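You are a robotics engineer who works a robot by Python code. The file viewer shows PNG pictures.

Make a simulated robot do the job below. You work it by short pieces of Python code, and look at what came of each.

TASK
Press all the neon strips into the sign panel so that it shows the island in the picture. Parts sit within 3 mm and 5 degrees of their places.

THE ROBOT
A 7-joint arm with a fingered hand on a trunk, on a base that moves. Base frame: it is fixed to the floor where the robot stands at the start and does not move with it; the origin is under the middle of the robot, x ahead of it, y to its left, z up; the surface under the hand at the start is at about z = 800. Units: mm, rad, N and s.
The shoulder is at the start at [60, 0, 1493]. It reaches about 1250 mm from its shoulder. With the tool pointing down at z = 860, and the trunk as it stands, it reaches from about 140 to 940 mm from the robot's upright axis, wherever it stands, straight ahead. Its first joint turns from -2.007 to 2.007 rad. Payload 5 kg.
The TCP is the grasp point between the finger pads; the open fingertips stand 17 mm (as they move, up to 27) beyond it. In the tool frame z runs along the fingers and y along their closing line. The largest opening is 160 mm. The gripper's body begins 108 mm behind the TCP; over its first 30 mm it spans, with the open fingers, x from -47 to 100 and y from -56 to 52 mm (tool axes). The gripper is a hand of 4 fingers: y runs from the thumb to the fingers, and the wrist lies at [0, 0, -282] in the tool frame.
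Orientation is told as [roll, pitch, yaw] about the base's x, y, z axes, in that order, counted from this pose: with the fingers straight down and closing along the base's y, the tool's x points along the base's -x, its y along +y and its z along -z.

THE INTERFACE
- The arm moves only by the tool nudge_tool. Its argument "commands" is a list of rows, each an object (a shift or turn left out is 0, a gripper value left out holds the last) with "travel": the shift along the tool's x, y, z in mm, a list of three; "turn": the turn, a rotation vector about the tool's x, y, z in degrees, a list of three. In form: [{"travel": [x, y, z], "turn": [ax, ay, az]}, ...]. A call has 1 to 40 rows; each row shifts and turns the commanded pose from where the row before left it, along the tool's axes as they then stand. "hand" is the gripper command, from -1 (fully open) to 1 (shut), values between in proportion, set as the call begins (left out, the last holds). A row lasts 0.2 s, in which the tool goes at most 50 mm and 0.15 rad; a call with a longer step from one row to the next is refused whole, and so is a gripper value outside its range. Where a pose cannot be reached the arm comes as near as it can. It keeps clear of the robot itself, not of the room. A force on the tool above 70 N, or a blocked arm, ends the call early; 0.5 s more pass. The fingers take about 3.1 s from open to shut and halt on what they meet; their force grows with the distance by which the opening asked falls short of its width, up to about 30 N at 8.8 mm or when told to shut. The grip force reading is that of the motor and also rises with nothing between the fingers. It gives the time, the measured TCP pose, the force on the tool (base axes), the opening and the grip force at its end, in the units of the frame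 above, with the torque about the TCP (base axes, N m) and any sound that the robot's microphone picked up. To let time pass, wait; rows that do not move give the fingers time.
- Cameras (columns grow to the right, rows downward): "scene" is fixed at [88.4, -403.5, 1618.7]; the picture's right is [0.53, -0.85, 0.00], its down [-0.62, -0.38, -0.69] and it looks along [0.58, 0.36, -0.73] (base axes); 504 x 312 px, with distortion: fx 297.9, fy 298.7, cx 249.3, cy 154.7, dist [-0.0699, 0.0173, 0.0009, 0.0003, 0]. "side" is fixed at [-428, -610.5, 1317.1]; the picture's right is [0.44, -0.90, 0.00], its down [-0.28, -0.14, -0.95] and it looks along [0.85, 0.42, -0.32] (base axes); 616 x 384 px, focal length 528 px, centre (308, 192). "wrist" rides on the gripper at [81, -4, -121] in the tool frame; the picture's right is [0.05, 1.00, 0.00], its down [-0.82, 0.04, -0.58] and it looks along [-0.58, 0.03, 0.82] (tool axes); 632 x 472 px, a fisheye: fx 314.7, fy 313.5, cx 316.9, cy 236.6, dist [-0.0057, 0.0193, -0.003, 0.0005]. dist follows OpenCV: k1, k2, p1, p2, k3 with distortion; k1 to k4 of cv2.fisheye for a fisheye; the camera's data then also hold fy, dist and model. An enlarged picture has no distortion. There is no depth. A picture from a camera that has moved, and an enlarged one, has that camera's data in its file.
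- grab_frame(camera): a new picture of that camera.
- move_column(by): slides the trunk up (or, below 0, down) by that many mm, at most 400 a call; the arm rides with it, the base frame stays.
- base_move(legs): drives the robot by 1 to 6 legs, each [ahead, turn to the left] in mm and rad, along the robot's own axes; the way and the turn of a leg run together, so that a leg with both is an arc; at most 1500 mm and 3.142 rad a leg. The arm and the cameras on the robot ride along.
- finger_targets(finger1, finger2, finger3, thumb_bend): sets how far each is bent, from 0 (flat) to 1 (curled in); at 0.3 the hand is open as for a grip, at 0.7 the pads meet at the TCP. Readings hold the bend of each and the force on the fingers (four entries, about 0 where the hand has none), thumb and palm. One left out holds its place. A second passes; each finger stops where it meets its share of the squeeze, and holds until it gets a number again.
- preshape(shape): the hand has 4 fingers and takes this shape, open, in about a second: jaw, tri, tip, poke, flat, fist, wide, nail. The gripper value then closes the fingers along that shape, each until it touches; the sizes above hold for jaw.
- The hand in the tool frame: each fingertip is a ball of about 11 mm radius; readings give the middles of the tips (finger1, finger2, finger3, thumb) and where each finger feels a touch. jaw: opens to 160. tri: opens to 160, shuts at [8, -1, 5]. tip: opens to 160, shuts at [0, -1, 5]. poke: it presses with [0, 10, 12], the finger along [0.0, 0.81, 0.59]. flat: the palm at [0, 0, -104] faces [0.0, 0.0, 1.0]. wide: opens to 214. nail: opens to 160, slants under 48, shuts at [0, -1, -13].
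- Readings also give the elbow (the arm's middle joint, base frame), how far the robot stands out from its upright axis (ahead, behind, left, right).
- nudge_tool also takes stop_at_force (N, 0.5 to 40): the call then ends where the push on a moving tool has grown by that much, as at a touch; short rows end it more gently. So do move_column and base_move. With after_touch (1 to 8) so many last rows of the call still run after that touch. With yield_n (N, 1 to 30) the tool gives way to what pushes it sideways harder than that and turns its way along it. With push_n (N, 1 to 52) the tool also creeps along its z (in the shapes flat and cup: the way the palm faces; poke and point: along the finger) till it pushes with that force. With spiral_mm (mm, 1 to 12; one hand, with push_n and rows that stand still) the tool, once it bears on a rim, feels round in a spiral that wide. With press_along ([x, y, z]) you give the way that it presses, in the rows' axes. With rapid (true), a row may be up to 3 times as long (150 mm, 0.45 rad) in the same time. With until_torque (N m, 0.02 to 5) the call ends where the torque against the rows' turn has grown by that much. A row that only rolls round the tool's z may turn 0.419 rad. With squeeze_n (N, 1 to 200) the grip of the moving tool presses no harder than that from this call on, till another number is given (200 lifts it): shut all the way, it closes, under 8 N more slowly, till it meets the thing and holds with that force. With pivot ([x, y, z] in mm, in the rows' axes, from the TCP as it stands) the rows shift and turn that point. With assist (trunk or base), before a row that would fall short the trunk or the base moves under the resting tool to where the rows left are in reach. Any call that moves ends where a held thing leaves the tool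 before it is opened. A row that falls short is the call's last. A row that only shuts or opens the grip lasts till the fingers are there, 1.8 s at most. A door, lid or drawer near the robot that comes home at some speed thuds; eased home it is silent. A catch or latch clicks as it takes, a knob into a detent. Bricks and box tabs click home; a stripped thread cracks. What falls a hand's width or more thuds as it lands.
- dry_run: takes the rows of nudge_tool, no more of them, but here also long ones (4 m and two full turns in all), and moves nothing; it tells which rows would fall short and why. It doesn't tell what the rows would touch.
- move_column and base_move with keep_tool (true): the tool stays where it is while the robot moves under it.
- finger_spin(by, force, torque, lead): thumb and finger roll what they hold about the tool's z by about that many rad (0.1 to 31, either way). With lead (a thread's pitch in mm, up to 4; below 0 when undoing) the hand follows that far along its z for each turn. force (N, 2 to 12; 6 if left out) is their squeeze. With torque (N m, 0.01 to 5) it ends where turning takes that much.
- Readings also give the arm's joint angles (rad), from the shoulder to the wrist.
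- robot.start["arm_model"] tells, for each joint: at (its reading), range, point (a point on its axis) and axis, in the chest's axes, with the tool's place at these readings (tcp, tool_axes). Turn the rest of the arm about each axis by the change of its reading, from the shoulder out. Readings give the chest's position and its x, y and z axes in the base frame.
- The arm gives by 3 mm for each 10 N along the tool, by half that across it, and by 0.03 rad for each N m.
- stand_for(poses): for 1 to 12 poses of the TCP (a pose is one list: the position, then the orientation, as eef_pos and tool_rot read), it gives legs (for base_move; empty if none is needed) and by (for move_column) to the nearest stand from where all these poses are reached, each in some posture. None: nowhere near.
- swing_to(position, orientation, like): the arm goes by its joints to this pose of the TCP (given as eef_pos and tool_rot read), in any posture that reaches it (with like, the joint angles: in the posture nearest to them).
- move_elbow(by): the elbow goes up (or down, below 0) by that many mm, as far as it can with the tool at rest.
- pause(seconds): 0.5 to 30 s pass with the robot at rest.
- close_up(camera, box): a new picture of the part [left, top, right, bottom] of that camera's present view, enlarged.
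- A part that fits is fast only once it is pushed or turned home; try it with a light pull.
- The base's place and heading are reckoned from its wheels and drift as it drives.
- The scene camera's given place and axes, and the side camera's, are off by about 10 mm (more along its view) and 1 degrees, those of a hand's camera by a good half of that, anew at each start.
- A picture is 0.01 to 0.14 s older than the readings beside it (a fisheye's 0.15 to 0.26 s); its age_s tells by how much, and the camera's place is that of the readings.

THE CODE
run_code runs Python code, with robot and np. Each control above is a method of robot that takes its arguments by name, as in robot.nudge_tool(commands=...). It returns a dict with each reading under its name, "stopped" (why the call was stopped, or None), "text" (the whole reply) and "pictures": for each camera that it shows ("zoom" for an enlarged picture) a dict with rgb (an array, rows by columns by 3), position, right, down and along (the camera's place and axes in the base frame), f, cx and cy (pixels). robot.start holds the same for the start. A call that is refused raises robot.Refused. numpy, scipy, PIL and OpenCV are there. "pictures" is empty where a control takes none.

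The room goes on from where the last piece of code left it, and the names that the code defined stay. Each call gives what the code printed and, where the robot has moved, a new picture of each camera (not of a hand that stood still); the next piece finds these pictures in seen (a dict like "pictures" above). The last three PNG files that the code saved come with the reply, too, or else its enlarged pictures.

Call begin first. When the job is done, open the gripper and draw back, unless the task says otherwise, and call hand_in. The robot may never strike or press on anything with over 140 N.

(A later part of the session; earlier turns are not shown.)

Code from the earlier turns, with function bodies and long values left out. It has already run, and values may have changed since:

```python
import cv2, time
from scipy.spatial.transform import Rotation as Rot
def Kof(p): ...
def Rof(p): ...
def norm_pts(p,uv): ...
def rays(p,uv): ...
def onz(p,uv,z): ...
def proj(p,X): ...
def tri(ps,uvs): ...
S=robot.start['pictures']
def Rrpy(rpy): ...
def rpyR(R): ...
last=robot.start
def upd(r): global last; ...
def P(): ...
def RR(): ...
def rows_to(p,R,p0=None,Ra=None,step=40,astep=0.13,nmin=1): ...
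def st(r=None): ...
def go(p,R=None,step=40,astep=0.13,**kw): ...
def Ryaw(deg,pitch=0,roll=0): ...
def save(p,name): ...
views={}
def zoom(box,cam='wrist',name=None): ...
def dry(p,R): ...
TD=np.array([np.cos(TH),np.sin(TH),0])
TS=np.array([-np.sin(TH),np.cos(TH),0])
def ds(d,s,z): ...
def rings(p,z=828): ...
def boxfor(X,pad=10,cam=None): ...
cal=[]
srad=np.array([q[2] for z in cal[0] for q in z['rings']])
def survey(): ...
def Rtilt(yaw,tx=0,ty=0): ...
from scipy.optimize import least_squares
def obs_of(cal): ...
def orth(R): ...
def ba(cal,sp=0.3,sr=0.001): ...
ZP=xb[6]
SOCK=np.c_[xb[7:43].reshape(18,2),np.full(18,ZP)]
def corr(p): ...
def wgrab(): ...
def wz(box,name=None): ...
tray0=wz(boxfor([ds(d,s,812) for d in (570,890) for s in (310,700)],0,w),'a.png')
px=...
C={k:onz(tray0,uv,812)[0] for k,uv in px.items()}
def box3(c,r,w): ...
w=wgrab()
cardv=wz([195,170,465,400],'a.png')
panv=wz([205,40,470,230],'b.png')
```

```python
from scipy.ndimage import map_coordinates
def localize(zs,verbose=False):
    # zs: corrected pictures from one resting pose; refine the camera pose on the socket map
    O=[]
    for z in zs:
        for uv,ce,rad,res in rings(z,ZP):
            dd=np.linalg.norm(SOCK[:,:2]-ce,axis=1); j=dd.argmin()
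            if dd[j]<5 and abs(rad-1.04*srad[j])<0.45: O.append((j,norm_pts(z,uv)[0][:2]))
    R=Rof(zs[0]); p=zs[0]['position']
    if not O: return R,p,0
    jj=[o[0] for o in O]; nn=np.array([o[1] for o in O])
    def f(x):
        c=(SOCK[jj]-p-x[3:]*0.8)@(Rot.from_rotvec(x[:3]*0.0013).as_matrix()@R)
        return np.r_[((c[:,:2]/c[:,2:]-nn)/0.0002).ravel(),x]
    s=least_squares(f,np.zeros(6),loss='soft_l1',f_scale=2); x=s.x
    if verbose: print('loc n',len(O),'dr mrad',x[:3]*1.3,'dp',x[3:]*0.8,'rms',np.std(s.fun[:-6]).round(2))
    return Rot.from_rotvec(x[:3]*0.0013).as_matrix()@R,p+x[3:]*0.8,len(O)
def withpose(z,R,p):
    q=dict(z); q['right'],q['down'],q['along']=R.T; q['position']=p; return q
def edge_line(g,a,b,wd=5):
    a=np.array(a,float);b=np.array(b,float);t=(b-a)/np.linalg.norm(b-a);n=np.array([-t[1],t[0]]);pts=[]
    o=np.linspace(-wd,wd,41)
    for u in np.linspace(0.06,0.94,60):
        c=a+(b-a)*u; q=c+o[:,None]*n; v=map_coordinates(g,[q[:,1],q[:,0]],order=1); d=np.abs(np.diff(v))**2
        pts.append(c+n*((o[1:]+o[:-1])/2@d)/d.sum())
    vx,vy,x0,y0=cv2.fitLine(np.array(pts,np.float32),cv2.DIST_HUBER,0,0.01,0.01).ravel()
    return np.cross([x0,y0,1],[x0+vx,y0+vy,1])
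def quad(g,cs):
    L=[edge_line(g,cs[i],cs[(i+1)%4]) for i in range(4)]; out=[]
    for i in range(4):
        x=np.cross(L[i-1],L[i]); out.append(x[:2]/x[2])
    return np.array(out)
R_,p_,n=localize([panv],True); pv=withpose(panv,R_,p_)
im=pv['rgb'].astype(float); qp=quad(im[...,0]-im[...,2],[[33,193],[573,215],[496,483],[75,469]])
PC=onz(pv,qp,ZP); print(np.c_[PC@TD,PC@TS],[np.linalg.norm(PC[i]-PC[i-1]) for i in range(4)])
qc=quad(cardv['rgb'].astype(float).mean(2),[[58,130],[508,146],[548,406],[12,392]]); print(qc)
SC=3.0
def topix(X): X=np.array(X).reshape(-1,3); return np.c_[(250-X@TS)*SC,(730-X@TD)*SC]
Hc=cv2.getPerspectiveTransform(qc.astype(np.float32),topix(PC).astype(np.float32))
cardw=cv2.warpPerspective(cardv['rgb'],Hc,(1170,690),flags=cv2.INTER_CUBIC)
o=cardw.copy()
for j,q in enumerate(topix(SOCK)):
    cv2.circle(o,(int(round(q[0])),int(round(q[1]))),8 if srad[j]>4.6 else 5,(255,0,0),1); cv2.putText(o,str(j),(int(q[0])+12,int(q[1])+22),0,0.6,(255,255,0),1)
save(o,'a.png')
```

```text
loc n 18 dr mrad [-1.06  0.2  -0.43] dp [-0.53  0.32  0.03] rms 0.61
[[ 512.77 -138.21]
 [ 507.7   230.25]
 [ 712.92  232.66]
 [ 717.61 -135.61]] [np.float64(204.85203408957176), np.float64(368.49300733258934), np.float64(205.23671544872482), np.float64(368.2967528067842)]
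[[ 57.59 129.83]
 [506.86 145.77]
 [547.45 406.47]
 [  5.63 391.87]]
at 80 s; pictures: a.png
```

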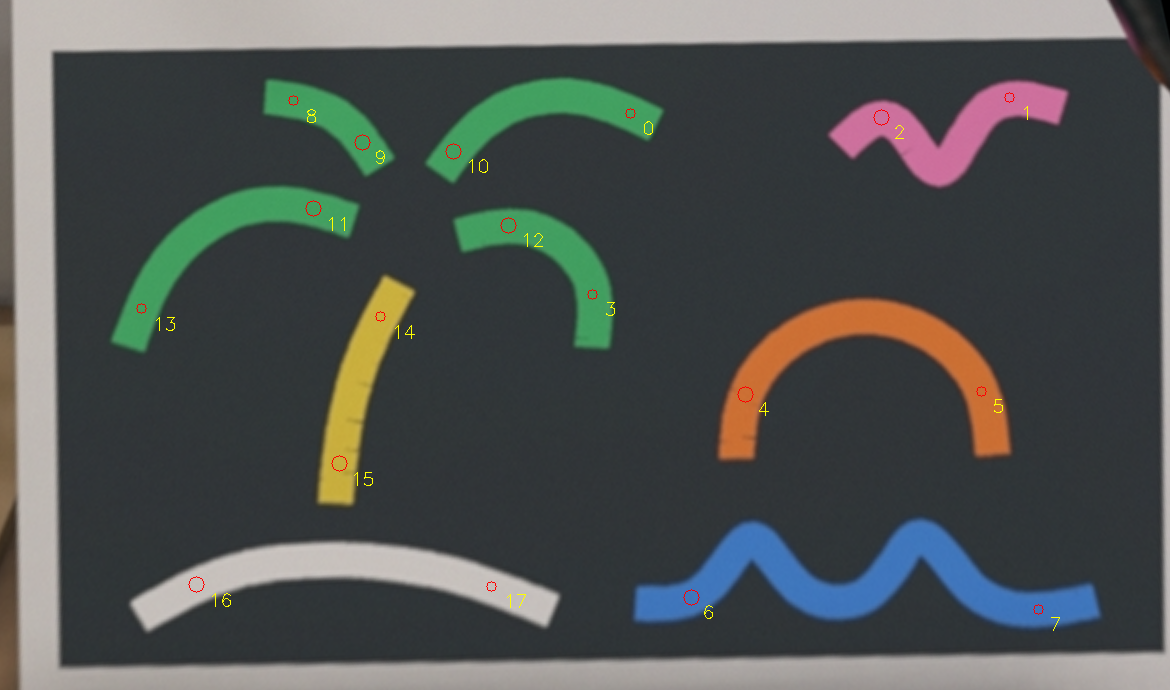

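```python
from scipy.interpolate import BSpline, splprep, splev
from scipy.spatial import cKDTree
PAIR={'gsmall':(9,8),'gA':(10,0),'gB':(11,13),'gC':(12,3),'yellow':(15,14),'white':(16,17),'orange':(4,5),'pink':(2,1),'blue':(6,7)}
guess={'gsmall':[(381,167),(362,143),(332,113),(293,100),(265,97)],
'gA':[(440,174),(470,133),(510,106),(560,95),(610,104),(657,125)],
'gB':[(354,221),(313,208),(270,204),(220,218),(175,255),(145,302),(128,347)],
'gC':[(458,235),(508,226),(555,238),(583,268),(593,300),(592,348)],
'yellow':[(336,503),(340,450),(352,390),(373,333),(399,283)],
'white':[(139,617),(196,586),(270,563),(340,559),(420,567),(491,586),(553,611)],
'orange':[(736,459),(745,394),(785,340),(865,316),(945,340),(983,392),(993,455)],
'pink':[(841,147),(862,127),(882,118),(905,132),(923,155),(940,168),(958,148),(980,114),(1015,98),(1064,108)],
'blue':[(635,603),(675,602),(705,587),(730,556),(752,539),(775,557),(800,587),(838,602),(875,585),(898,555),(920,537),(943,555),(975,592),(1025,610),(1097,601)]}
def frompix(q): q=np.array(q,float); return ((730-q[:,1]/SC)[:,None]*TD+(250-q[:,0]/SC)[:,None]*TS)[:,:2]
Hn=cv2.getPerspectiveTransform(norm_pts(cardv,qc)[:,:2].astype(np.float32)*1000,PC[:,:2].astype(np.float32)); Hi=np.linalg.inv(Hn)
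def hom(H,x): y=np.c_[x,np.ones(len(x))]@H.T; return y[:,:2]/y[:,2:]
def card2pix(z,xy): n=hom(Hi,xy)/1000; return proj(z,np.c_[n,np.ones(len(n))]@Rof(z).T*100+z['position'])
cardz={}
for k in guess:
    xy=frompix(guess[k]); uv=card2pix(w,xy); lo=uv.min(0)-8; hi=uv.max(0)+8; c=(lo+hi)/2; hw=max(max(hi-lo)/2,45)
    cardz[k]=wz([c[0]-hw,c[1]-hw,c[0]+hw,c[1]+hw])
def subcontour(g,level,m):
    cs,_=cv2.findContours(m.astype(np.uint8),cv2.RETR_EXTERNAL,cv2.CHAIN_APPROX_NONE)
    c=np.vstack([x[:,0] for x in cs]).astype(float)
    gs=cv2.GaussianBlur(g.astype(np.float32),(0,0),0.8); gy,gx=np.gradient(gs)
    for _ in range(3):
        a=[c[:,1],c[:,0]]; v=map_coordinates(gs,a,order=1)-level; G=np.c_[map_coordinates(gx,a,order=1),map_coordinates(gy,a,order=1)]
        c=c-np.clip(G*(v/((G**2).sum(1)+1e-6))[:,None],-0.7,0.7)
    return c
def resample(c,h=0.1):
    s=np.r_[0,np.cumsum(np.linalg.norm(np.diff(c,axis=0),axis=1))]; t=np.linspace(0,s[-1],int(s[-1]/h)+1)
    return np.c_[np.interp(t,s,c[:,0]),np.interp(t,s,c[:,1])]
def rho_e(cl,X,tree=None):
    tree=tree or cKDTree(cl); d,i=tree.query(X); T=np.gradient(cl,axis=0); T/=np.linalg.norm(T,axis=1)[:,None]
    v=X-cl[i]; al=(v*T[i]).sum(1); lat=np.abs(v[:,0]*T[i,1]-v[:,1]*T[i,0])
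    h=np.linalg.norm(cl[1]-cl[0]); s=i*h+al; L=(len(cl)-1)*h
    return lat,np.maximum(-s,s-L),s
CL={};CE={}
for k in guess:
    z=cardz[k]; xy=frompix(guess[k]); im=z['rgb'].astype(np.float32); uv=card2pix(z,xy).round().astype(int)
    fg=np.median(im[uv[1:-1,1],uv[1:-1,0]],0); bg=np.array([48,53,55.]); g=(im-bg)@(fg-bg)/((fg-bg)@(fg-bg))
    m=cv2.morphologyEx((g>0.5).astype(np.uint8),cv2.MORPH_CLOSE,np.ones((3,3))); n,lab=cv2.connectedComponents(m); m=lab==lab[uv[2,1],uv[2,0]]
    E=hom(Hn,norm_pts(z,subcontour(g,0.5,m))[:,:2]*1000); CE[k]=E
    c0=resample(np.array(splev(np.linspace(0,1,400),splprep(xy.T,s=0)[0])).T); L=len(c0)*0.1
    nc=int(L/(4.5 if k in('pink','blue') else 11))+3; kn=np.r_[[0]*3,np.linspace(0,1,nc-2),[1]*3]; u=np.linspace(0,1,len(c0))
    B=BSpline.design_matrix(u,kn,3).toarray(); p0=np.linalg.lstsq(B,c0,rcond=None)[0]
    def f(x):
        c=B@x[1:].reshape(-1,2); sp=np.linalg.norm(np.diff(c[::20],axis=0),axis=1); lat,e,_=rho_e(resample(c),E)
        return np.r_[np.maximum(lat-x[0],e),(sp-sp.mean())*2,np.diff(c[::20],3,axis=0).ravel()*0.5]
    s=least_squares(f,np.r_[6,p0.ravel()],loss='soft_l1',f_scale=0.1,diff_step=1e-5,max_nfev=40)
    CL[k]=resample(B@s.x[1:].reshape(-1,2)); L=(len(CL[k])-1)*np.linalg.norm(CL[k][1]-CL[k][0])
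    lat,e,ss=rho_e(CL[k],SOCK[list(PAIR[k]),:2])
    print(k,'w/2 %.2f rms %.3f L %.1f'%(s.x[0],np.std(s.fun[:len(E)]),L),'lat',lat,'from ends',-e,'pin dist %.2f'%np.linalg.norm(SOCK[PAIR[k][0]]-SOCK[PAIR[k][1]]))
o=cardw.copy()
for k in CL: cv2.polylines(o,[np.round(topix(np.c_[CL[k],np.zeros(len(CL[k]))])*8).astype(np.int32)],False,(0,0,0),1,cv2.LINE_AA,3)
save(o,'a.png')
```

```text
gsmall w/2 5.64 rms 0.072 L 47.3 lat [0.17 0.07] from ends [9.93 9.55] pin dist 26.91
gA w/2 5.59 rms 0.055 L 83.6 lat [0.25 0.01] from ends [8.64 9.  ] pin dist 60.33
gB w/2 5.66 rms 0.053 L 100.5 lat [0.18 0.07] from ends [13.76 13.37] pin dist 66.42
gC w/2 5.63 rms 0.065 L 74.3 lat [0.29 0.3 ] from ends [17.29 17.61] pin dist 36.16
yellow w/2 5.68 rms 0.066 L 76.8 lat [0.07 0.21] from ends [12.96 12.68] pin dist 50.90
white w/2 5.65 rms 0.060 L 144.5 lat [0.1  0.15] from ends [22.26 21.73] pin dist 98.29
orange w/2 5.65 rms 0.068 L 141.7 lat [0.13 0.05] from ends [21.48 21.36] pin dist 78.36
pink w/2 5.63 rms 0.057 L 95.7 lat [0.36 0.41] from ends [16.99 18.15] pin dist 42.86
blue w/2 5.63 rms 0.052 L 189.2 lat [0.03 0.02] from ends [18.93 19.28] pin dist 115.79
at 80 s; pictures: a.png
```

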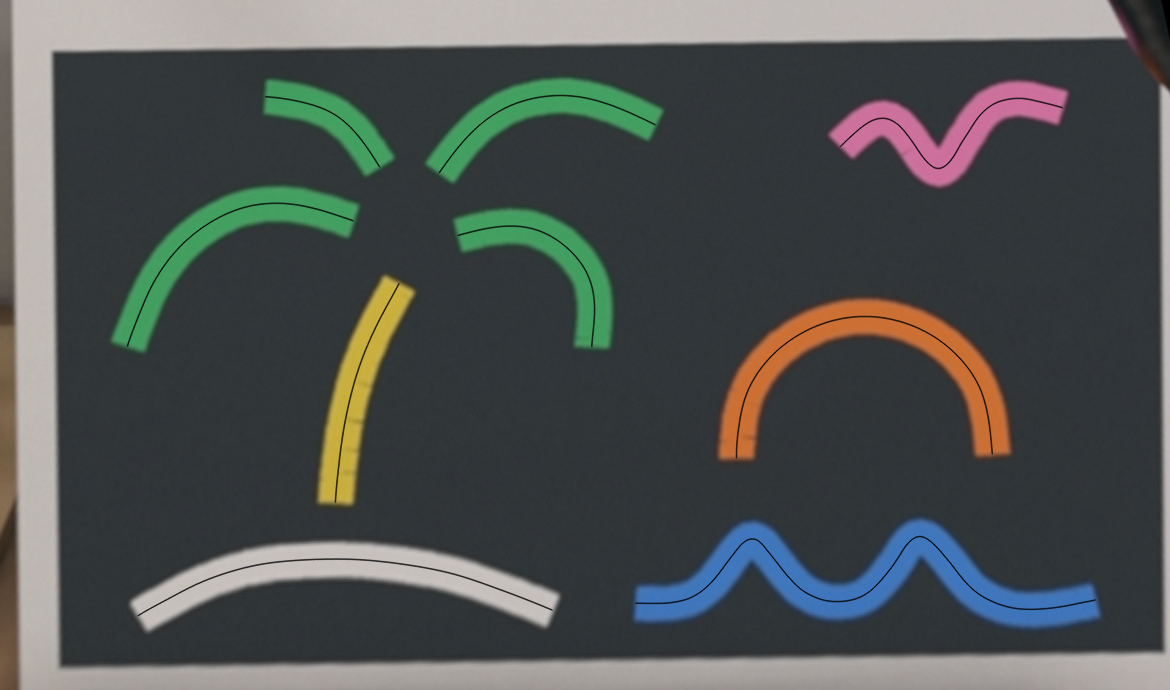

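```python
def rot2(a): return np.array([[np.cos(a),-np.sin(a)],[np.sin(a),np.cos(a)]])
for k in CL:
    S2=SOCK[list(PAIR[k]),:2]; c=S2.mean(0)
    def f(x):
        cl=(CL[k]-c)@rot2(x[2]/100).T+c+x[:2]; tr=cKDTree(cl); d,i=tr.query(S2); T=np.gradient(cl,axis=0); T/=np.linalg.norm(T,axis=1)[:,None]; v=S2-cl[i]
        lat,e,_=rho_e(cl,S2,tr); return np.r_[v[:,0]*T[i,1]-v[:,1]*T[i,0],(e[0]-e[1])/2,0.15*x]
    x=least_squares(f,np.zeros(3),diff_step=None).x; CL[k]=(CL[k]-c)@rot2(x[2]/100).T+c+x[:2]; print(k,x,f(x)[:3])
tv={k:[] for k in C}; size={'gnear':42,'gsmall':32,'blue':85,'pink':48,'white':78,'yellow':48,'gright':52,'orange':52,'gfar':52}
def shoot(keys):
    upd(robot.pause(seconds=0.6)); w=wgrab(); st()
    for k in keys:
        z=wz(box3(C[k],size[k],w)); z['vid']=last['clock']; tv[k].append(z)
go(ds(560,300,1050),Ryaw(-23.5))
go(ds(620,390,950),Ryaw(-23.5)); shoot(['gnear','gsmall','pink','white','gright','orange'])
go(ds(620,570,950),Ryaw(-23.5)); shoot(['gsmall','blue','white','yellow','orange','gfar'])
def mont(ims,name,n=3,s=420):
    ims=[cv2.resize(i,(s,s),interpolation=cv2.INTER_AREA) for i in ims]
    while len(ims)%n: ims.append(np.zeros_like(ims[0]))
    save(np.vstack([np.hstack(ims[i:i+n]) for i in range(0,len(ims),n)]),name)
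mont([z['rgb'] for k in tv for z in tv[k]],'a.png',4,316)
```

```text
gsmall [0.08 0.21 0.09] [0.18 0.06 0.17]
gA [0.18 0.19 0.01] [ 0.25 -0.01 -0.17]
gB [-0.08  0.22  0.09] [ 0.18 -0.07  0.18]
gC [ 0.29  0.15 -0.44] [ 0.24 -0.26 -0.22]
yellow [ 0.17 -0.05  0.37] [-0.04  0.18  0.14]
white [-0.08 -0.28  0.03] [-0.1   0.15  0.25]
orange [ 0.12  0.02 -0.2 ] [ 0.12 -0.05  0.04]
pink [ 0.55  0.41 -0.08] [ 0.29  0.39 -0.59]
blue [0.03 0.17 0.02] [ 0.03 -0.02 -0.17]
t 83.4 pos [725.6, 114.2, 952.1] rpy [ -0.06  -0.06 -23.43] F [-0.7, 0.8, 0.0] T [-0.04, -0.05, -0.01] gap 159.5 ff 0.1 stop None
t 85.5 pos [796.6, 271.4, 949.0] rpy [ -0.06  -0.06 -23.43] F [0.6, 0.9, -0.2] T [0.04, -0.01, -0.01] gap 159.5 ff 0.1 stop None
at 86 s; pictures: scene, wrist, side, a.png
```

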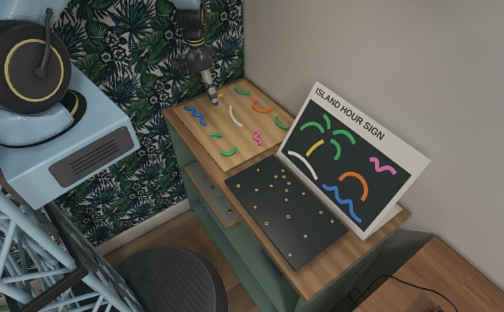

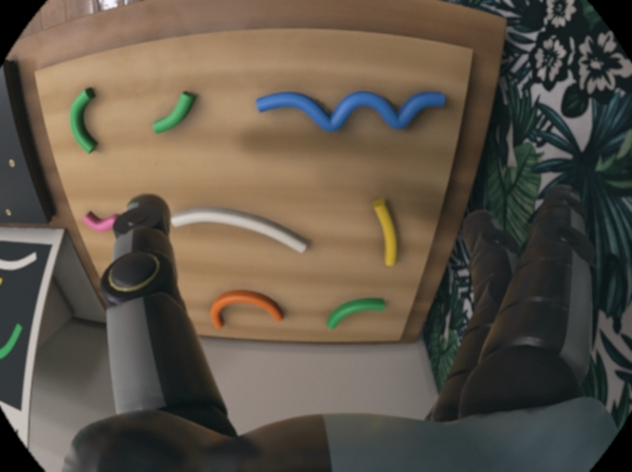

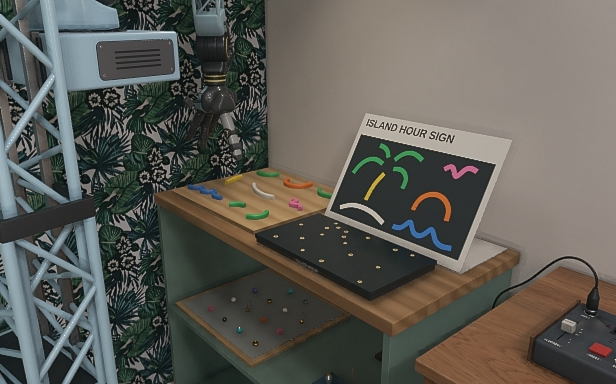

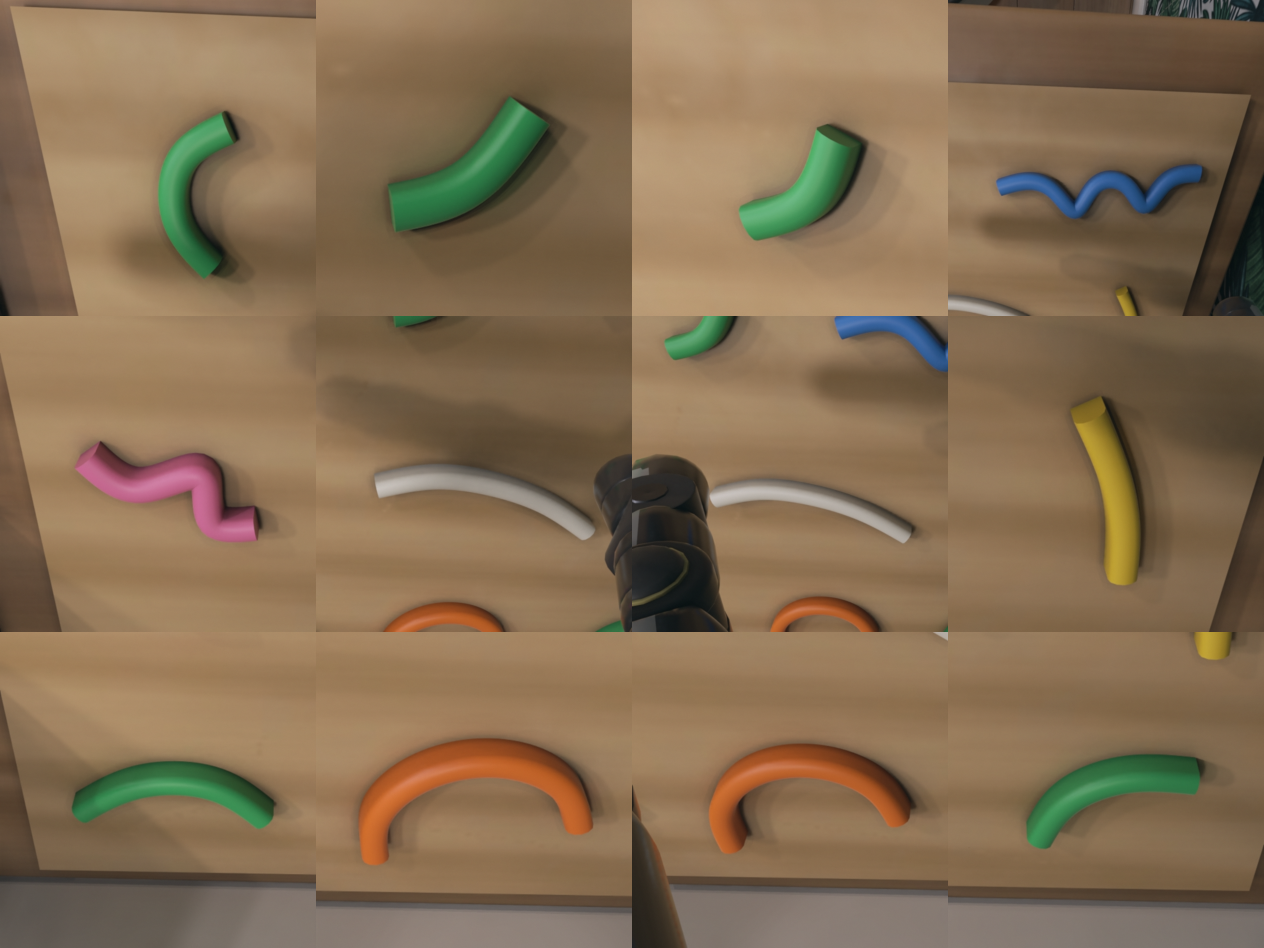

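```python
go(ds(790,560,950),Ryaw(-23.5)); shoot(['white','yellow','orange','gfar'])
go(ds(790,440,950),Ryaw(-23.5)); shoot(['pink','gright','orange'])
go(ds(740,500,950),Ryaw(-113.5)); shoot(['pink','gright','orange','white','gnear','gsmall'])
go(ds(650,590,950),Ryaw(-113.5)); shoot(['blue','white','gsmall'])
def score(k,rgb):
    im=cv2.GaussianBlur(rgb.astype(np.float32),(0,0),0.7)+4; R_,G_,B_=im[...,0],im[...,1],im[...,2]; s=R_+G_+B_
    if k[0]=='g': return (G_-R_)/s,0.06
    if k=='blue': return (B_-R_)/s,0.08
    if k=='pink': return (R_+B_-2*G_)/s,0.16
    if k=='orange': return (R_-G_)/s,0.19
    if k=='yellow': return (G_-B_)/s,0.2
    if k=='white': return -(R_-B_)/s,-0.105
def seg(k,z,seed=None):
    g,lv=score(k,z['rgb']); m=((g>lv)&(z['rgb'].max(2)>(62 if k=='white' else 28))).astype(np.uint8)
    m=cv2.morphologyEx(m,cv2.MORPH_OPEN,np.ones((3,3))); n,lab,stt,ce=cv2.connectedComponentsWithStats(m)
    if seed is None: return m>0,g,lv
    uv=proj(z,seed)[0]; best=None
    for i in range(1,n):
        if stt[i,4]<800: continue
        yy,xx=np.nonzero(lab==i); d=np.hypot(xx-uv[0],yy-uv[1]).min()
        if best is None or d<best[0]: best=(d,i)
    return lab==best[1],g,lv
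ims=[]
for k in tv:
    for z in tv[k]:
        m,g,lv=seg(k,z,C[k]); z['E']=subcontour(g,lv,m)
    for z in tv[k][-2:]:
        o=z['rgb'].copy()
        for q in z['E'][::2]: cv2.circle(o,(int(round(q[0])),int(round(q[1]))),1,(255,0,0) if k not in('orange','pink') else (0,255,255),-1)
        ims.append(o)
mont(ims[:9],'a.png'); mont(ims[9:],'b.png')
```

```text
t 87.6 pos [948.0, 199.4, 950.8] rpy [  0.23   0.11 -23.32] F [1.3, -0.3, -0.2] T [0.01, -0.02, -0.02] gap 159.5 ff 0.1 stop None
t 89.6 pos [898.2, 90.2, 949.2] rpy [  0.06   0.   -23.66] F [-0.2, -0.2, 0.6] T [0.0, 0.01, 0.0] gap 159.5 ff 0.1 stop None
t 93.2 pos [876.5, 162.7, 950.3] rpy [   0.17    0.29 -113.39] F [-0.9, 0.2, 1.1] T [-0.05, 0.01, 0.0] gap 159.5 ff 0.1 stop None
t 95.0 pos [831.3, 284.4, 950.9] rpy [  -0.29   -0.11 -113.56] F [0.0, 0.7, -0.6] T [0.04, -0.01, 0.01] gap 159.5 ff 0.0 stop None
at 95 s; pictures: scene, wrist, side, a.png, b.png
```

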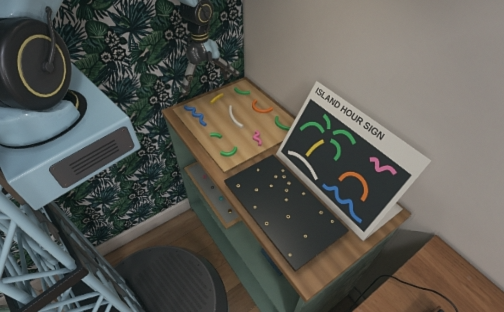

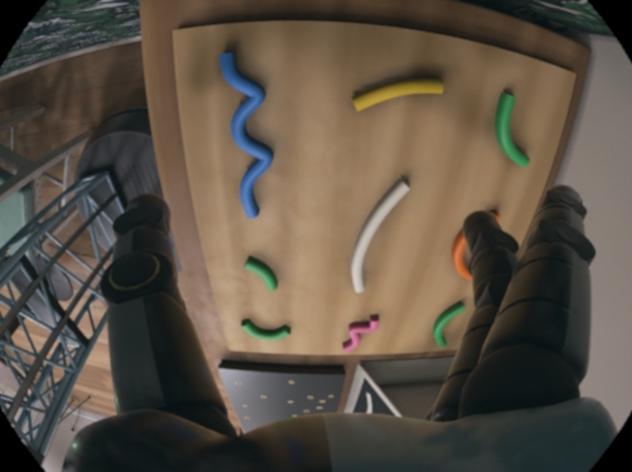

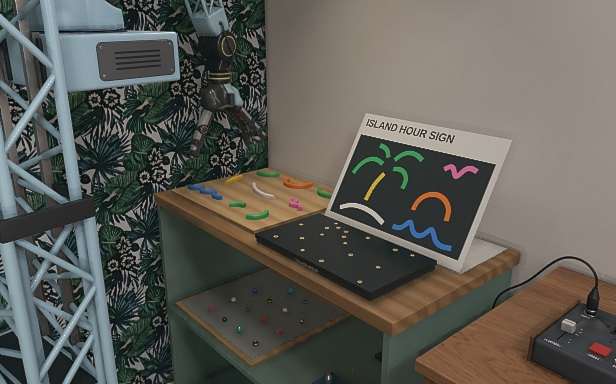

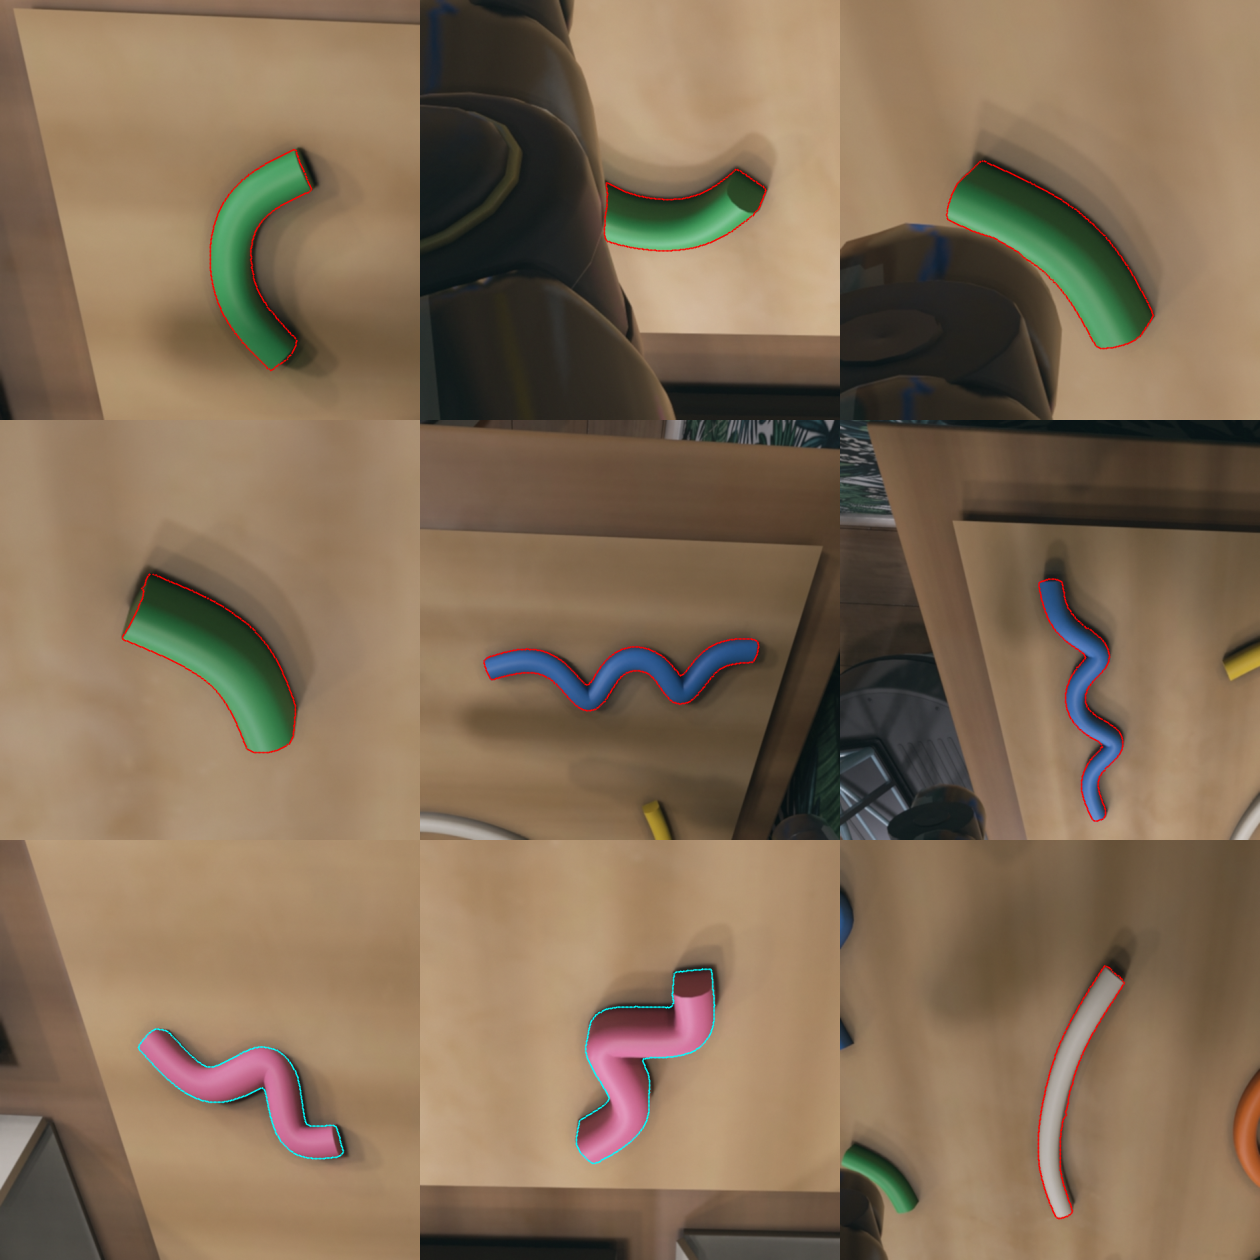

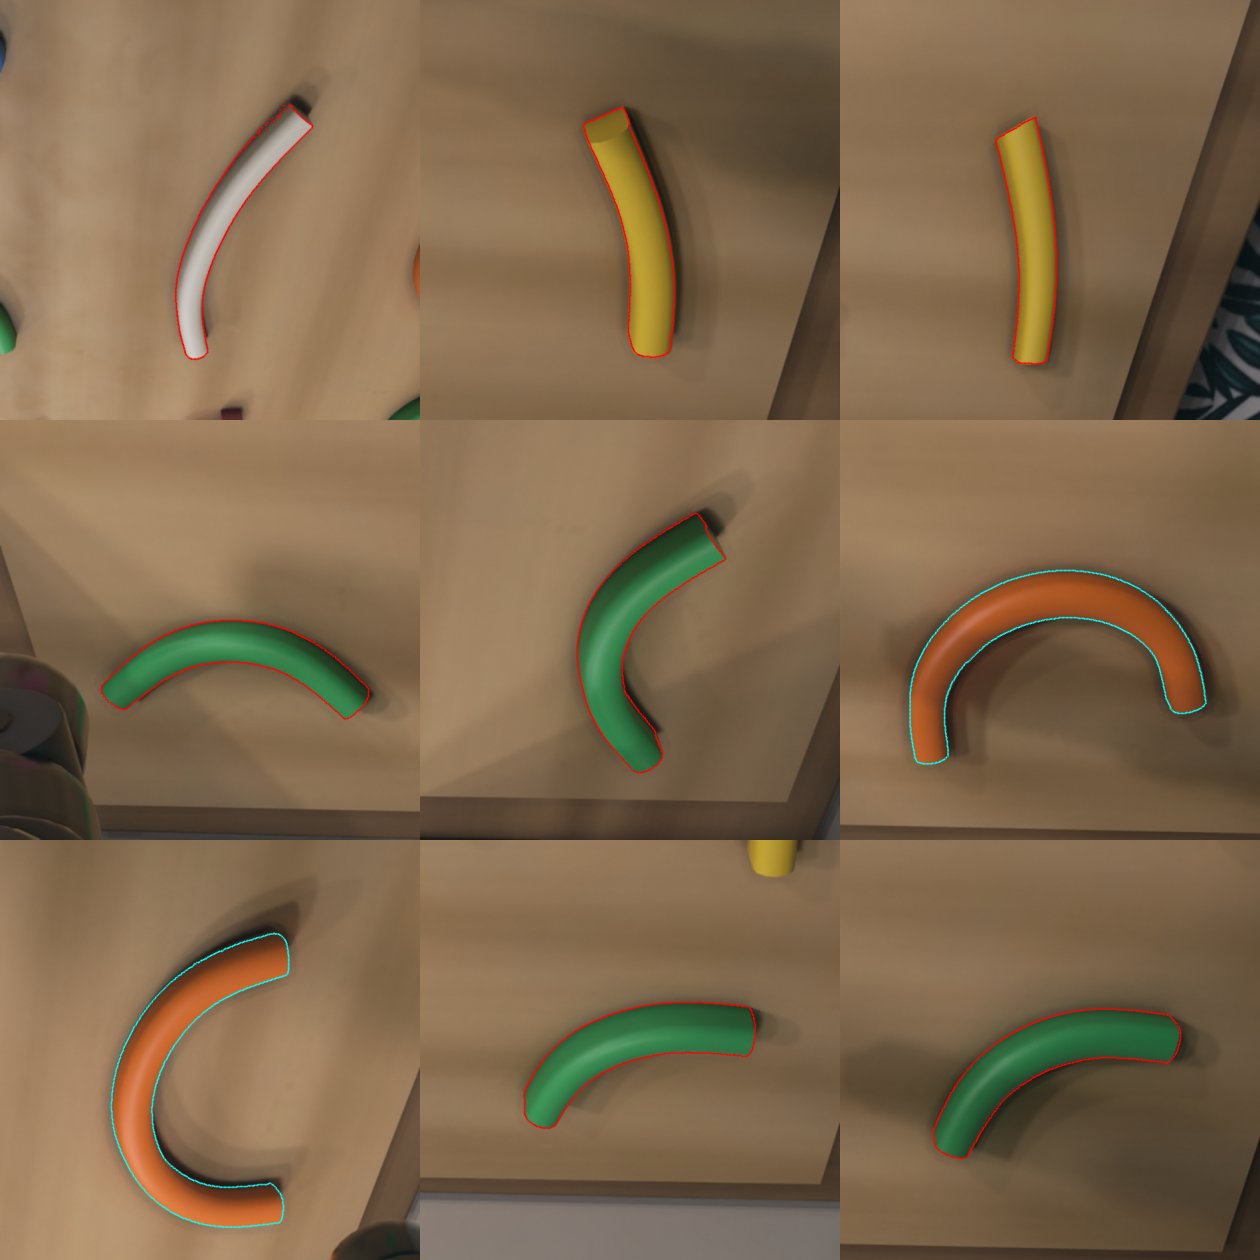

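```python
M={}
for k in CL:
    S2=SOCK[list(PAIR[k]),:2]; c=S2.mean(0); cl=CL[k]-c; lo=cl.min(0)-30; hi=cl.max(0)+30; h=0.2
    gx,gy=np.meshgrid(np.arange(lo[0],hi[0],h),np.arange(lo[1],hi[1],h),indexing='ij')
    lat,e,s=rho_e(cl,np.c_[gx.ravel(),gy.ravel()])
    M[k]=dict(c=np.r_[c,ZP],cl=cl,pins=S2-c,lo=lo,h=h,rho=lat.reshape(gx.shape),e=e.reshape(gx.shape))
SEC=np.array([5.7,6.,11.5,0.2])  # half width, height of the straight side, total height, end extension
def sdf(k,X,sec=None):
    a,h1,h,de=SEC if sec is None else sec; m=M[k]; ij=((X[...,:2]-m['lo'])/m['h']).reshape(-1,2).T
    rho=map_coordinates(m['rho'],ij,order=1,mode='nearest').reshape(X.shape[:-1]); e=map_coordinates(m['e'],ij,order=1,mode='nearest').reshape(X.shape[:-1])-de
    z=X[...,2]; zz=np.maximum(z-h1,0)*a/(h-h1); q=np.hypot(rho,zz); gr=np.hypot(rho,zz*a/(h-h1))/np.maximum(q,1e-6)
    d=(q-a)/np.maximum(gr,0.5)
    return np.maximum(np.maximum(d,-z),e)
def rayres(k,o,D,R,t,sec=None,n=30):
    om=(o-t)@R; Dm=D@R; zs=np.linspace(-2,15,n)
    def ev(Z): return sdf(k,om+Dm[:,None,:]*((Z-om[2])/Dm[:,2:3])[:,:,None],sec)
    v=ev(np.tile(zs,(len(D),1))); z0=zs[v.argmin(1)]; dz=zs[1]-zs[0]
    Z=z0[:,None]+np.linspace(-dz,dz,11); v=ev(Z); z0=Z[np.arange(len(D)),v.argmin(1)]
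    return ev(z0[:,None]+np.linspace(-dz/5,dz/5,9)).min(1)
def Rz(a): return Rot.from_rotvec([0,0,a]).as_matrix()
def edges(z,n=250):
    E=z['E']; E=E[(E.min(1)>2)&(E.max(1)<z['rgb'].shape[1]-3)]; return rays(z,E[np.linspace(0,len(E)-1,min(n,len(E))).astype(int)])
def init2d(k,z,zz=816):
    E=onz(z,z['E'][::6],zz)[:,:2]; cm=M[k]['cl'].mean(0); best=None
    for a in np.radians(np.arange(0,360,30)):
        def f(x):
            X=(E-x[:2])@rot2(x[2]/50); return sdf(k,np.c_[X,np.full(len(X),6.)],[6.5,10,15,0])
        s=least_squares(f,np.r_[E.mean(0)-rot2(a)@cm,a*50],max_nfev=30,x_scale=1.0)
        if best is None or s.cost<best[0]: best=(s.cost/1,s.x,np.sqrt(2*s.cost/len(E)))
    return best
ident={};init={}
for kk in tv:
    cands=['gsmall','gA','gB','gC'] if kk[0]=='g' else [kk]
    z=tv[kk][0] if kk in('gnear','gsmall','blue') else tv[kk][{'pink':1,'white':2,'yellow':1,'gright':1,'orange':3,'gfar':1}[kk]]
    res={k:init2d(k,z) for k in cands}; k=min(res,key=lambda a:res[a][0]); ident[kk]=k; init[k]=res[k][1]
    print(kk,'->',k,{a:round(b[2],2) for a,b in res.items()},init[k][:2],np.degrees(init[k][2]/50)%360)
```

```text
gnear -> gC {'gsmall': np.float64(5.65), 'gA': np.float64(2.56), 'gB': np.float64(2.57), 'gC': np.float64(0.59)} [675.68  69.3 ] 302.1530573908436
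gsmall -> gsmall {'gsmall': np.float64(0.63), 'gA': np.float64(1.48), 'gB': np.float64(1.42), 'gC': np.float64(1.45)} [721.1  167.01] 70.39891247864583
blue -> blue {'blue': np.float64(0.78)} [769.97 313.53] 6.660154024868082
pink -> pink {'pink': np.float64(0.63)} [798.34  17.66] 325.4763952966506
white -> white {'white': np.float64(0.84)} [849.37 167.64] 168.93075912621092
yellow -> yellow {'yellow': np.float64(0.43)} [911.39 305.97] 35.25987350299573
gright -> gB {'gsmall': np.float64(11.66), 'gA': np.float64(4.47), 'gB': np.float64(1.74), 'gC': np.float64(6.69)} [915.42 -16.66] 152.53590607130104
orange -> orange {'orange': np.float64(1.45)} [963.16 110.41] 195.36591715326483
gfar -> gB {'gsmall': np.float64(9.44), 'gA': np.float64(1.75), 'gB': np.float64(1.69), 'gC': np.float64(3.98)} [1017.98  237.67] 188.3837852443029
at 95 s; pictures: none, as the robot has not moved
```

```python
from scipy.sparse import lil_matrix
TV={ident[kk]:tv[kk] for kk in tv}; TV['gC']=TV['gC'][:1]
keys=list(TV); vids=sorted({z['vid'] for k in TV for z in TV[k]})
dat=[(i,k,vids.index(z['vid']),z,edges(z,150)) for i,k in enumerate(keys) for z in TV[k]]
x0=np.r_[SEC,810,np.concatenate([init[k] for k in keys]),np.zeros(6*len(vids))]; ob=5+27
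def fj(x):
    out=[]
    for i,k,v,z,D in dat:
        q=x[5+3*i:8+3*i]; e=x[ob+6*v:ob+6*v+6]
        out.append(rayres(k,z['position']+e[3:]*0.7,D@Rot.from_rotvec(e[:3]*0.0012).as_matrix().T,Rz(q[2]/50),np.r_[q[:2],x[4]],x[:4])/0.5)
    return np.r_[np.concatenate(out),x[ob:]*0.3]
def jac(f,x,h=0.03):
    f0=f(x); J=np.empty((len(f0),len(x)))
    for i in range(len(x)):
        d=x.copy(); d[i]+=h; J[:,i]=(f(d)-f0)/h
    return f0,J
def gn(f,x,it=8,c=0.5,nprior=0,h=0.03):
    x=np.array(x,float)
    for _ in range(it):
        r,J=jac(f,x,h); w=1/(1+(r/c)**2)
        if nprior: w[-nprior:]=1
        dx=-np.linalg.solve(J.T@(J*w[:,None])+1e-4*np.eye(len(x)),J.T@(w*r)); x=x+dx
        if np.abs(dx).max()<0.004: break
    return x,f(x)
t0=time.time(); xt,r=gn(fj,x0,3,3,6*len(vids)); xt,r=gn(fj,xt,5,0.5,6*len(vids)); print(time.time()-t0)
print('sec',xt[:4],'z0',xt[4]); print(xt[ob:].reshape(-1,6))
i0=0
for i,k,v,z,D in dat:
    rr=r[i0:i0+len(D)]*0.5; i0+=len(D); print(k,v,'med %.2f mad %.2f max %.2f'%(np.median(rr),np.median(abs(rr-np.median(rr))),abs(rr).max()))
TRAY={k:(Rz(xt[7+3*i]/50),np.r_[xt[5+3*i:7+3*i],xt[4]]) for i,k in enumerate(keys)}
for i,k in enumerate(keys): print(k,TRAY[k][1],round(TRAY[k][1]@TD,1),round(TRAY[k][1]@TS,1),round(np.degrees(xt[7+3*i]/50)%360,2))
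```

```text
Traceback (most recent call last):
  File "code29", line 26, in <module>
    t0=time.time(); xt,r=gn(fj,x0,3,3,6*len(vids)); xt,r=gn(fj,xt,5,0.5,6*len(vids)); print(time.time()-t0)
                         ~~^^^^^^^^^^^^^^^^^^^^^^^
  File "code29", line 21, in gn
    r,J=jac(f,x,h); w=1/(1+(r/c)**2)
        ~~~^^^^^^^
  File "code29", line 14, in jac
    f0=f(x); J=np.empty((len(f0),len(x)))
  File "code29", line 11, in fj
    out.append(rayres(k,z['position']+e[3:]*0.7,D@Rot.from_rotvec(e[:3]*0.0012).as_matrix().T,Rz(q[2]/50),np.r_[q[:2],x[4]],x[:4])/0.5)
                        ~~~~~~~~~~~~~^~~~~~~~~~
ValueError: operands could not be broadcast together with shapes (3,) (0,)
at 95 s; pictures: none, as the robot has not moved
```

```python
def fit_planar(k,zs,x0,z0=None,it=8):
    Ds=[edges(z,150) for z in zs]
    def f(x): return np.concatenate([rayres(k,z['position'],D,Rz(x[2]/50),np.r_[x[:2],x[3]]) for z,D in zip(zs,Ds)])
    x,r=gn(f,np.r_[x0,810],4,2); x,r=gn(f,x,it,0.5); return x,np.sqrt(np.mean(r**2))
for kk in ('gright','gfar'):
    best=None
    for k in ('gA','gB'):
        i2=init2d(k,tv[kk][1])[1]; x,e=fit_planar(k,tv[kk],i2); print(kk,k,x,round(e,2))
        if best is None or e<best[0]: best=(e,k,x)
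    ident[kk]=best[1]; init[best[1]]=best[2][:3]
print(ident)
TV={ident[kk]:tv[kk] for kk in tv}; TV['gC']=TV['gC'][:1]
keys=list(TV); vids=sorted({z['vid'] for k in TV for z in TV[k]})
dat=[(i,k,vids.index(z['vid']),z,edges(z,150)) for i,k in enumerate(keys) for z in TV[k]]
x0=np.r_[SEC,810,np.concatenate([init[k] for k in keys]),np.zeros(6*len(vids))]; ob=5+27
t0=time.time(); xt,r=gn(fj,x0,3,3,6*len(vids)); xt,r=gn(fj,xt,5,0.5,6*len(vids)); print(time.time()-t0)
print('sec',xt[:4],'z0',xt[4]); print(xt[ob:].reshape(-1,6))
i0=0
for i,k,v,z,D in dat:
    rr=r[i0:i0+len(D)]*0.5; i0+=len(D); print(k,v,'med %.2f mad %.2f max %.2f'%(np.median(rr),np.median(abs(rr-np.median(rr))),abs(rr).max()))
TRAY={k:(Rz(xt[7+3*i]/50),np.r_[xt[5+3*i:7+3*i],xt[4]]) for i,k in enumerate(keys)}
for i,k in enumerate(keys): print(k,TRAY[k][1],round(TRAY[k][1]@TD,1),round(TRAY[k][1]@TS,1),round(np.degrees(xt[7+3*i]/50)%360,2))
```

```text
gright gA [915.73 -11.6  141.22 810.65] 2.77
gright gB [914.79 -16.25 131.42 811.29] 0.75
gfar gA [1015.97  242.09  174.94  810.81] 0.58
gfar gB [1019.49  236.07  167.7   810.86] 1.05
{'gnear': 'gC', 'gsmall': 'gsmall', 'blue': 'blue', 'pink': 'pink', 'white': 'white', 'yellow': 'yellow', 'gright': 'gB', 'orange': 'orange', 'gfar': 'gA'}
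73.0122618675232
sec [ 5.68  8.77 13.08 -0.17] z0 809.7095788390941
[[-0.37 -0.58 -0.31  1.16  0.25 -0.05]
 [ 0.4   1.29 -1.53 -0.6  -0.84  0.87]
 [ 0.97  1.75  1.09 -0.93 -0.79  0.38]
 [-0.58  0.49 -0.21 -0.15  0.09 -0.88]
 [-0.39 -0.46  1.13  0.78  1.81 -0.77]
 [-2.36  0.49 -0.7   1.23  2.26 -2.46]]
gC 0 med 0.02 mad 0.06 max 0.69
gsmall 0 med 0.10 mad 0.07 max 0.47
gsmall 1 med 0.05 mad 0.08 max 0.39
gsmall 4 med 0.07 mad 0.06 max 0.36
gsmall 5 med 0.03 mad 0.08 max 0.93
blue 1 med 0.03 mad 0.12 max 1.18
blue 5 med -0.04 mad 0.15 max 1.14
pink 0 med -0.08 mad 0.06 max 1.14
pink 3 med -0.08 mad 0.08 max 0.56
pink 4 med -0.10 mad 0.09 max 0.51
white 0 med 0.15 mad 0.08 max 0.50
white 1 med 0.21 mad 0.17 max 3.32
white 2 med 0.41 mad 0.25 max 3.51
white 4 med 0.36 mad 0.30 max 1.73
white 5 med 0.18 mad 0.12 max 1.11
yellow 1 med -0.20 mad 0.07 max 0.49
yellow 2 med -0.19 mad 0.05 max 0.36
gB 0 med 0.01 mad 0.03 max 0.16
gB 3 med 0.04 mad 0.03 max 0.46
gB 4 med 0.02 mad 0.04 max 1.10
orange 0 med -0.10 mad 0.07 max 1.01
orange 1 med -0.14 mad 0.06 max 0.43
orange 2 med -0.09 mad 0.06 max 0.51
orange 3 med -0.06 mad 0.07 max 0.46
orange 4 med -0.16 mad 0.09 max 0.62
gA 1 med 0.01 mad 0.02 max 0.25
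gA 2 med 0.12 mad 0.06 max 0.49
gC [676.7   68.93 809.71] 593.1 333.0 302.23
gsmall [722.44 167.22 809.71] 595.8 441.4 70.39
blue [769.42 312.75 809.71] 580.9 593.6 6.44
pink [798.23  17.46 809.71] 725.1 334.3 325.63
white [848.41 168.14 809.71] 711.0 492.5 168.32
yellow [909.82 306.19 809.71] 712.3 643.6 35.46
gB [915.51 -16.01 809.71] 846.0 350.4 150.55
orange [962.48 110.26 809.71] 838.7 484.9 195.62
gA [1014.6   241.62  809.71] 834.1 626.2 200.2
at 95 s; pictures: none, as the robot has not moved
```

```python
w=wgrab()
def dsz(X): X=np.array(X).reshape(-1,3); return np.c_[X@TD,X@TS,X[:,2]]
w1=wz([150,0,330,130],'a.png')
w2=wz([480,0,631,200],'b.png')
zoom([170,0,290,170],'side','c.png')
```

```text
at 95 s; pictures: a.png, b.png, c.png
```

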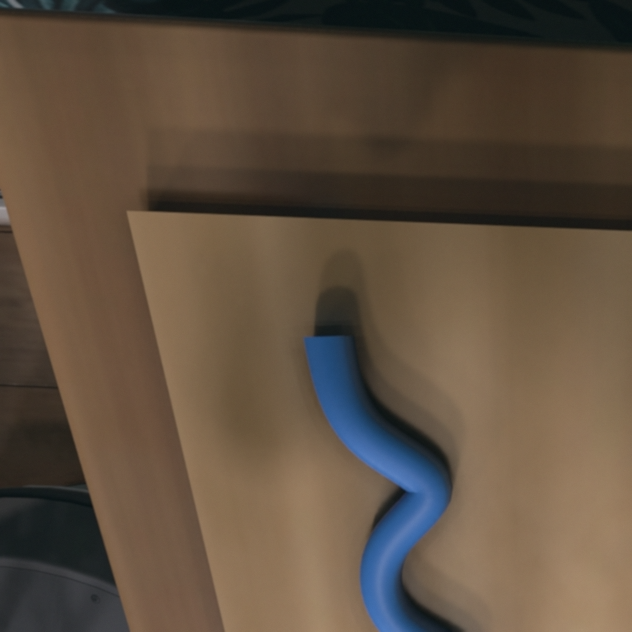

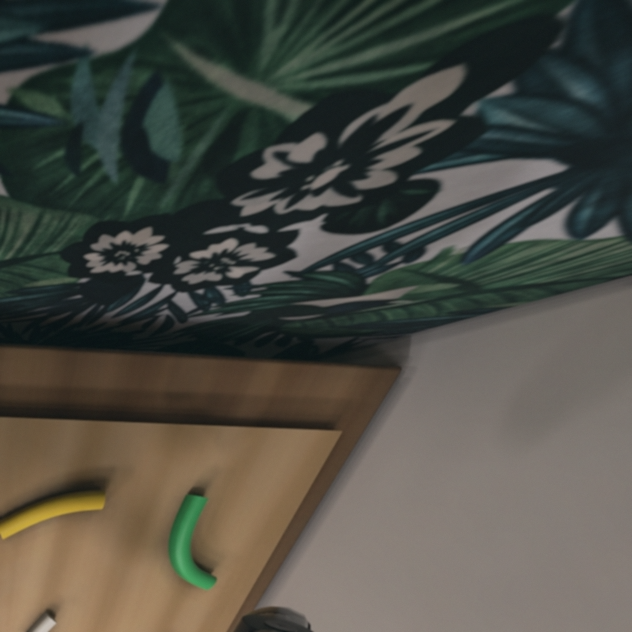

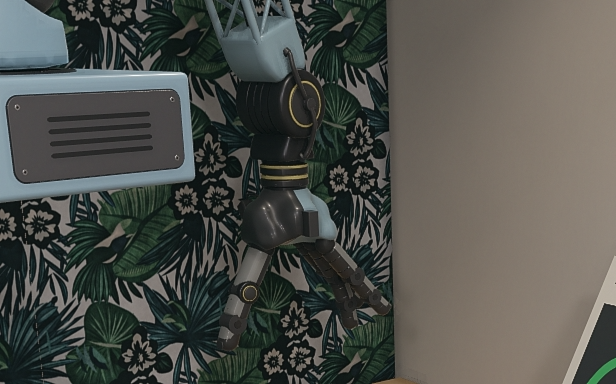

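```python
zb=TV['blue'][0]; zb2=TV['blue'][1]
print('tray near-left corner',dsz(tri([zb,zb2,w1],[[820*632/420-632,545*632/420-632],[954*632/420-1264,521*632/420-632],[128,211]])))
print('tray far-left',dsz(onz(w2,[[341,431]],809)))
print('table far-left',dsz(onz(w2,[[400,368],[250,610],[10,345]],800)))
# vertical room corner: two rays in plan view
d1=rays(w2,[[420,332],[630,278]]); print(dsz(w2['position']),dsz(d1))
d2=rays(S['side'],[[266,20],[268,160]]); d3=rays(S['scene'],[[243,5],[245,70]])
def cross2(o1,d1,o2,d2):
    t=np.linalg.solve(np.c_[d1[:2],-d2[:2]],(o2-o1)[:2]); return o1+d1*t[0]
print('corner',dsz(cross2(w2['position'],d1[0],S['side']['position'],d2[0])),dsz(cross2(w2['position'],d1[1],S['scene']['position'],d3[0])))
# card plane by PnP with two views
cv0=corr(views['card0'])
for a,b in [((48,107),(71,98)),((520,124),(558,107)),((58,130),(82,123)),((507,146),(546,132)),((547,406),(586,418))]:
    print('card',dsz(tri([cardv,cv0],[a,b])))
zc=corr(cal[1][0]); 
for a,b,c in [((48,107),(364,240),(460,273)),((520,124),(276,155),(325,215)),((580,497),(317,81),(366,113))]:
    print('card3',dsz(tri([cardv,S['scene'],S['side']],[a,b,c])))
```

```text
tray near-left corner [[522.33 692.73 810.24]]
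tray far-left [[901.98 701.38 809.  ]]
table far-left [[924.51 735.26 800.  ]
 [925.31 568.21 800.  ]
 [672.16 732.08 800.  ]]
[[ 643.24  674.71 1077.42]] [[ 0.7   0.19 -0.69]
 [ 0.79  0.21 -0.57]]
corner [[929.57 753.09 793.5 ]] [[969.85 763.51 839.82]]
card [[ 762.8  -197.41  755.44]]
card [[752.37 258.69 766.65]]
card [[ 775.63 -183.37  776.73]]
card [[764.68 243.1  788.81]]
card [[880.51 241.83 991.14]]
card3 [[ 746.23 -180.96  805.55]]
card3 [[735.7  232.05 818.55]]
card3 [[ 898.04  244.35 1066.25]]
at 95 s; pictures: none, as the robot has not moved
```

```python
go(ds(620,470,960),Ryaw(-60))
def hold(n=3,**kw): return upd(robot.nudge_tool(commands=[{'travel':[0,0,0]}]*n,**kw))
for h in (0.0,0.5,0.65,0.75,0.85,1.0):
    r=hold(1,hand=h); r=upd(robot.pause(seconds=0.5)); print(h,r['finger_gap'],r['bend'],r['fingertips'],r['finger_force'])
    if h==0.75: save(wgrab(),'a.png')
r=hold(1,hand=0.5)
r=upd(robot.finger_targets(finger1=1.0,finger3=1.0)); r=upd(robot.pause(seconds=2)); print(r['text'])
```

```text
0.0 79.6 [0.05, 0.5, 0.05, 0.5] [[29.7, 119.0, -10.4], [-1.0, 49.9, 6.6], [-29.5, 119.6, -9.9], [-0.4, -52.8, 4.8]] 0.0
0.5 41.1 [0.02, 0.6, 0.02, 0.59] [[29.4, 124.2, -14.7], [0.5, 30.6, 6.4], [-30.0, 124.3, -14.1], [0.7, -32.5, 4.3]] 0.1
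0.65 28.0 [0.02, 0.63, 0.02, 0.63] [[29.6, 121.9, -13.1], [-0.9, 23.9, 5.6], [-29.7, 123.2, -13.1], [-0.9, -27.1, 4.3]] 0.1
0.75 19.8 [0.01, 0.65, 0.01, 0.65] [[29.5, 125.0, -14.8], [0.0, 20.3, 5.6], [-29.8, 124.1, -14.6], [-0.5, -23.3, 3.7]] 0.0
0.85 11.4 [0.02, 0.67, 0.02, 0.67] [[30.1, 122.4, -13.4], [0.4, 16.2, 6.6], [-30.6, 122.5, -12.7], [-0.1, -17.3, 3.8]] 0.1
1.0 0.0 [0.17, 0.71, 0.17, 0.7] [[30.3, 106.3, -0.8], [-0.4, 6.3, 5.6], [-29.7, 105.5, -1.0], [0.5, -10.2, 2.3]] 29.3
clock: 113.2
eef_pos: [758.4, 181.6, 960.2]
tool_rot: [0.004, -0.003, -1.047]
contact_force: [-0.3, 0.6, 0.5]
mean force: [0.03, 0.13, 0.01]
torque: [-0.01, 0.0, 0.03]
finger_gap: 22.0
finger_force: 0.0
shape: fingers
bend: [0.79, 0.6, 0.79, 0.6]
finger forces: [0.0, 0.1, 0.0, 0.0, 0.0, 0.0]
fingertips: [[30.5, -13.1, -2.4], [0.2, 29.7, 6.3], [-30.0, -13.1, -1.5], [-0.6, -31.7, 4.5]]
joint angles: [-0.321, 0.855, -0.005, 2.105, 0.019, 0.176, -0.452]
elbow: [631.0, 170.7, 1687.1]
trunk travel left (down, up): [-748.0, 242.0]
robot x, y, heading: [168.2, 150.3, -0.227]
stands out: [635.0, 310.0, 350.0, 350.0]
chest position: [169.8, 149.3, 1393.1]
chest axes: [[0.9745, -0.2244, -0.0001], [0.2244, 0.9745, -0.0002], [0.0001, 0.0001, 1.0]]
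stops so far: 3
at 113 s; pictures: scene, wrist, side, a.png
```

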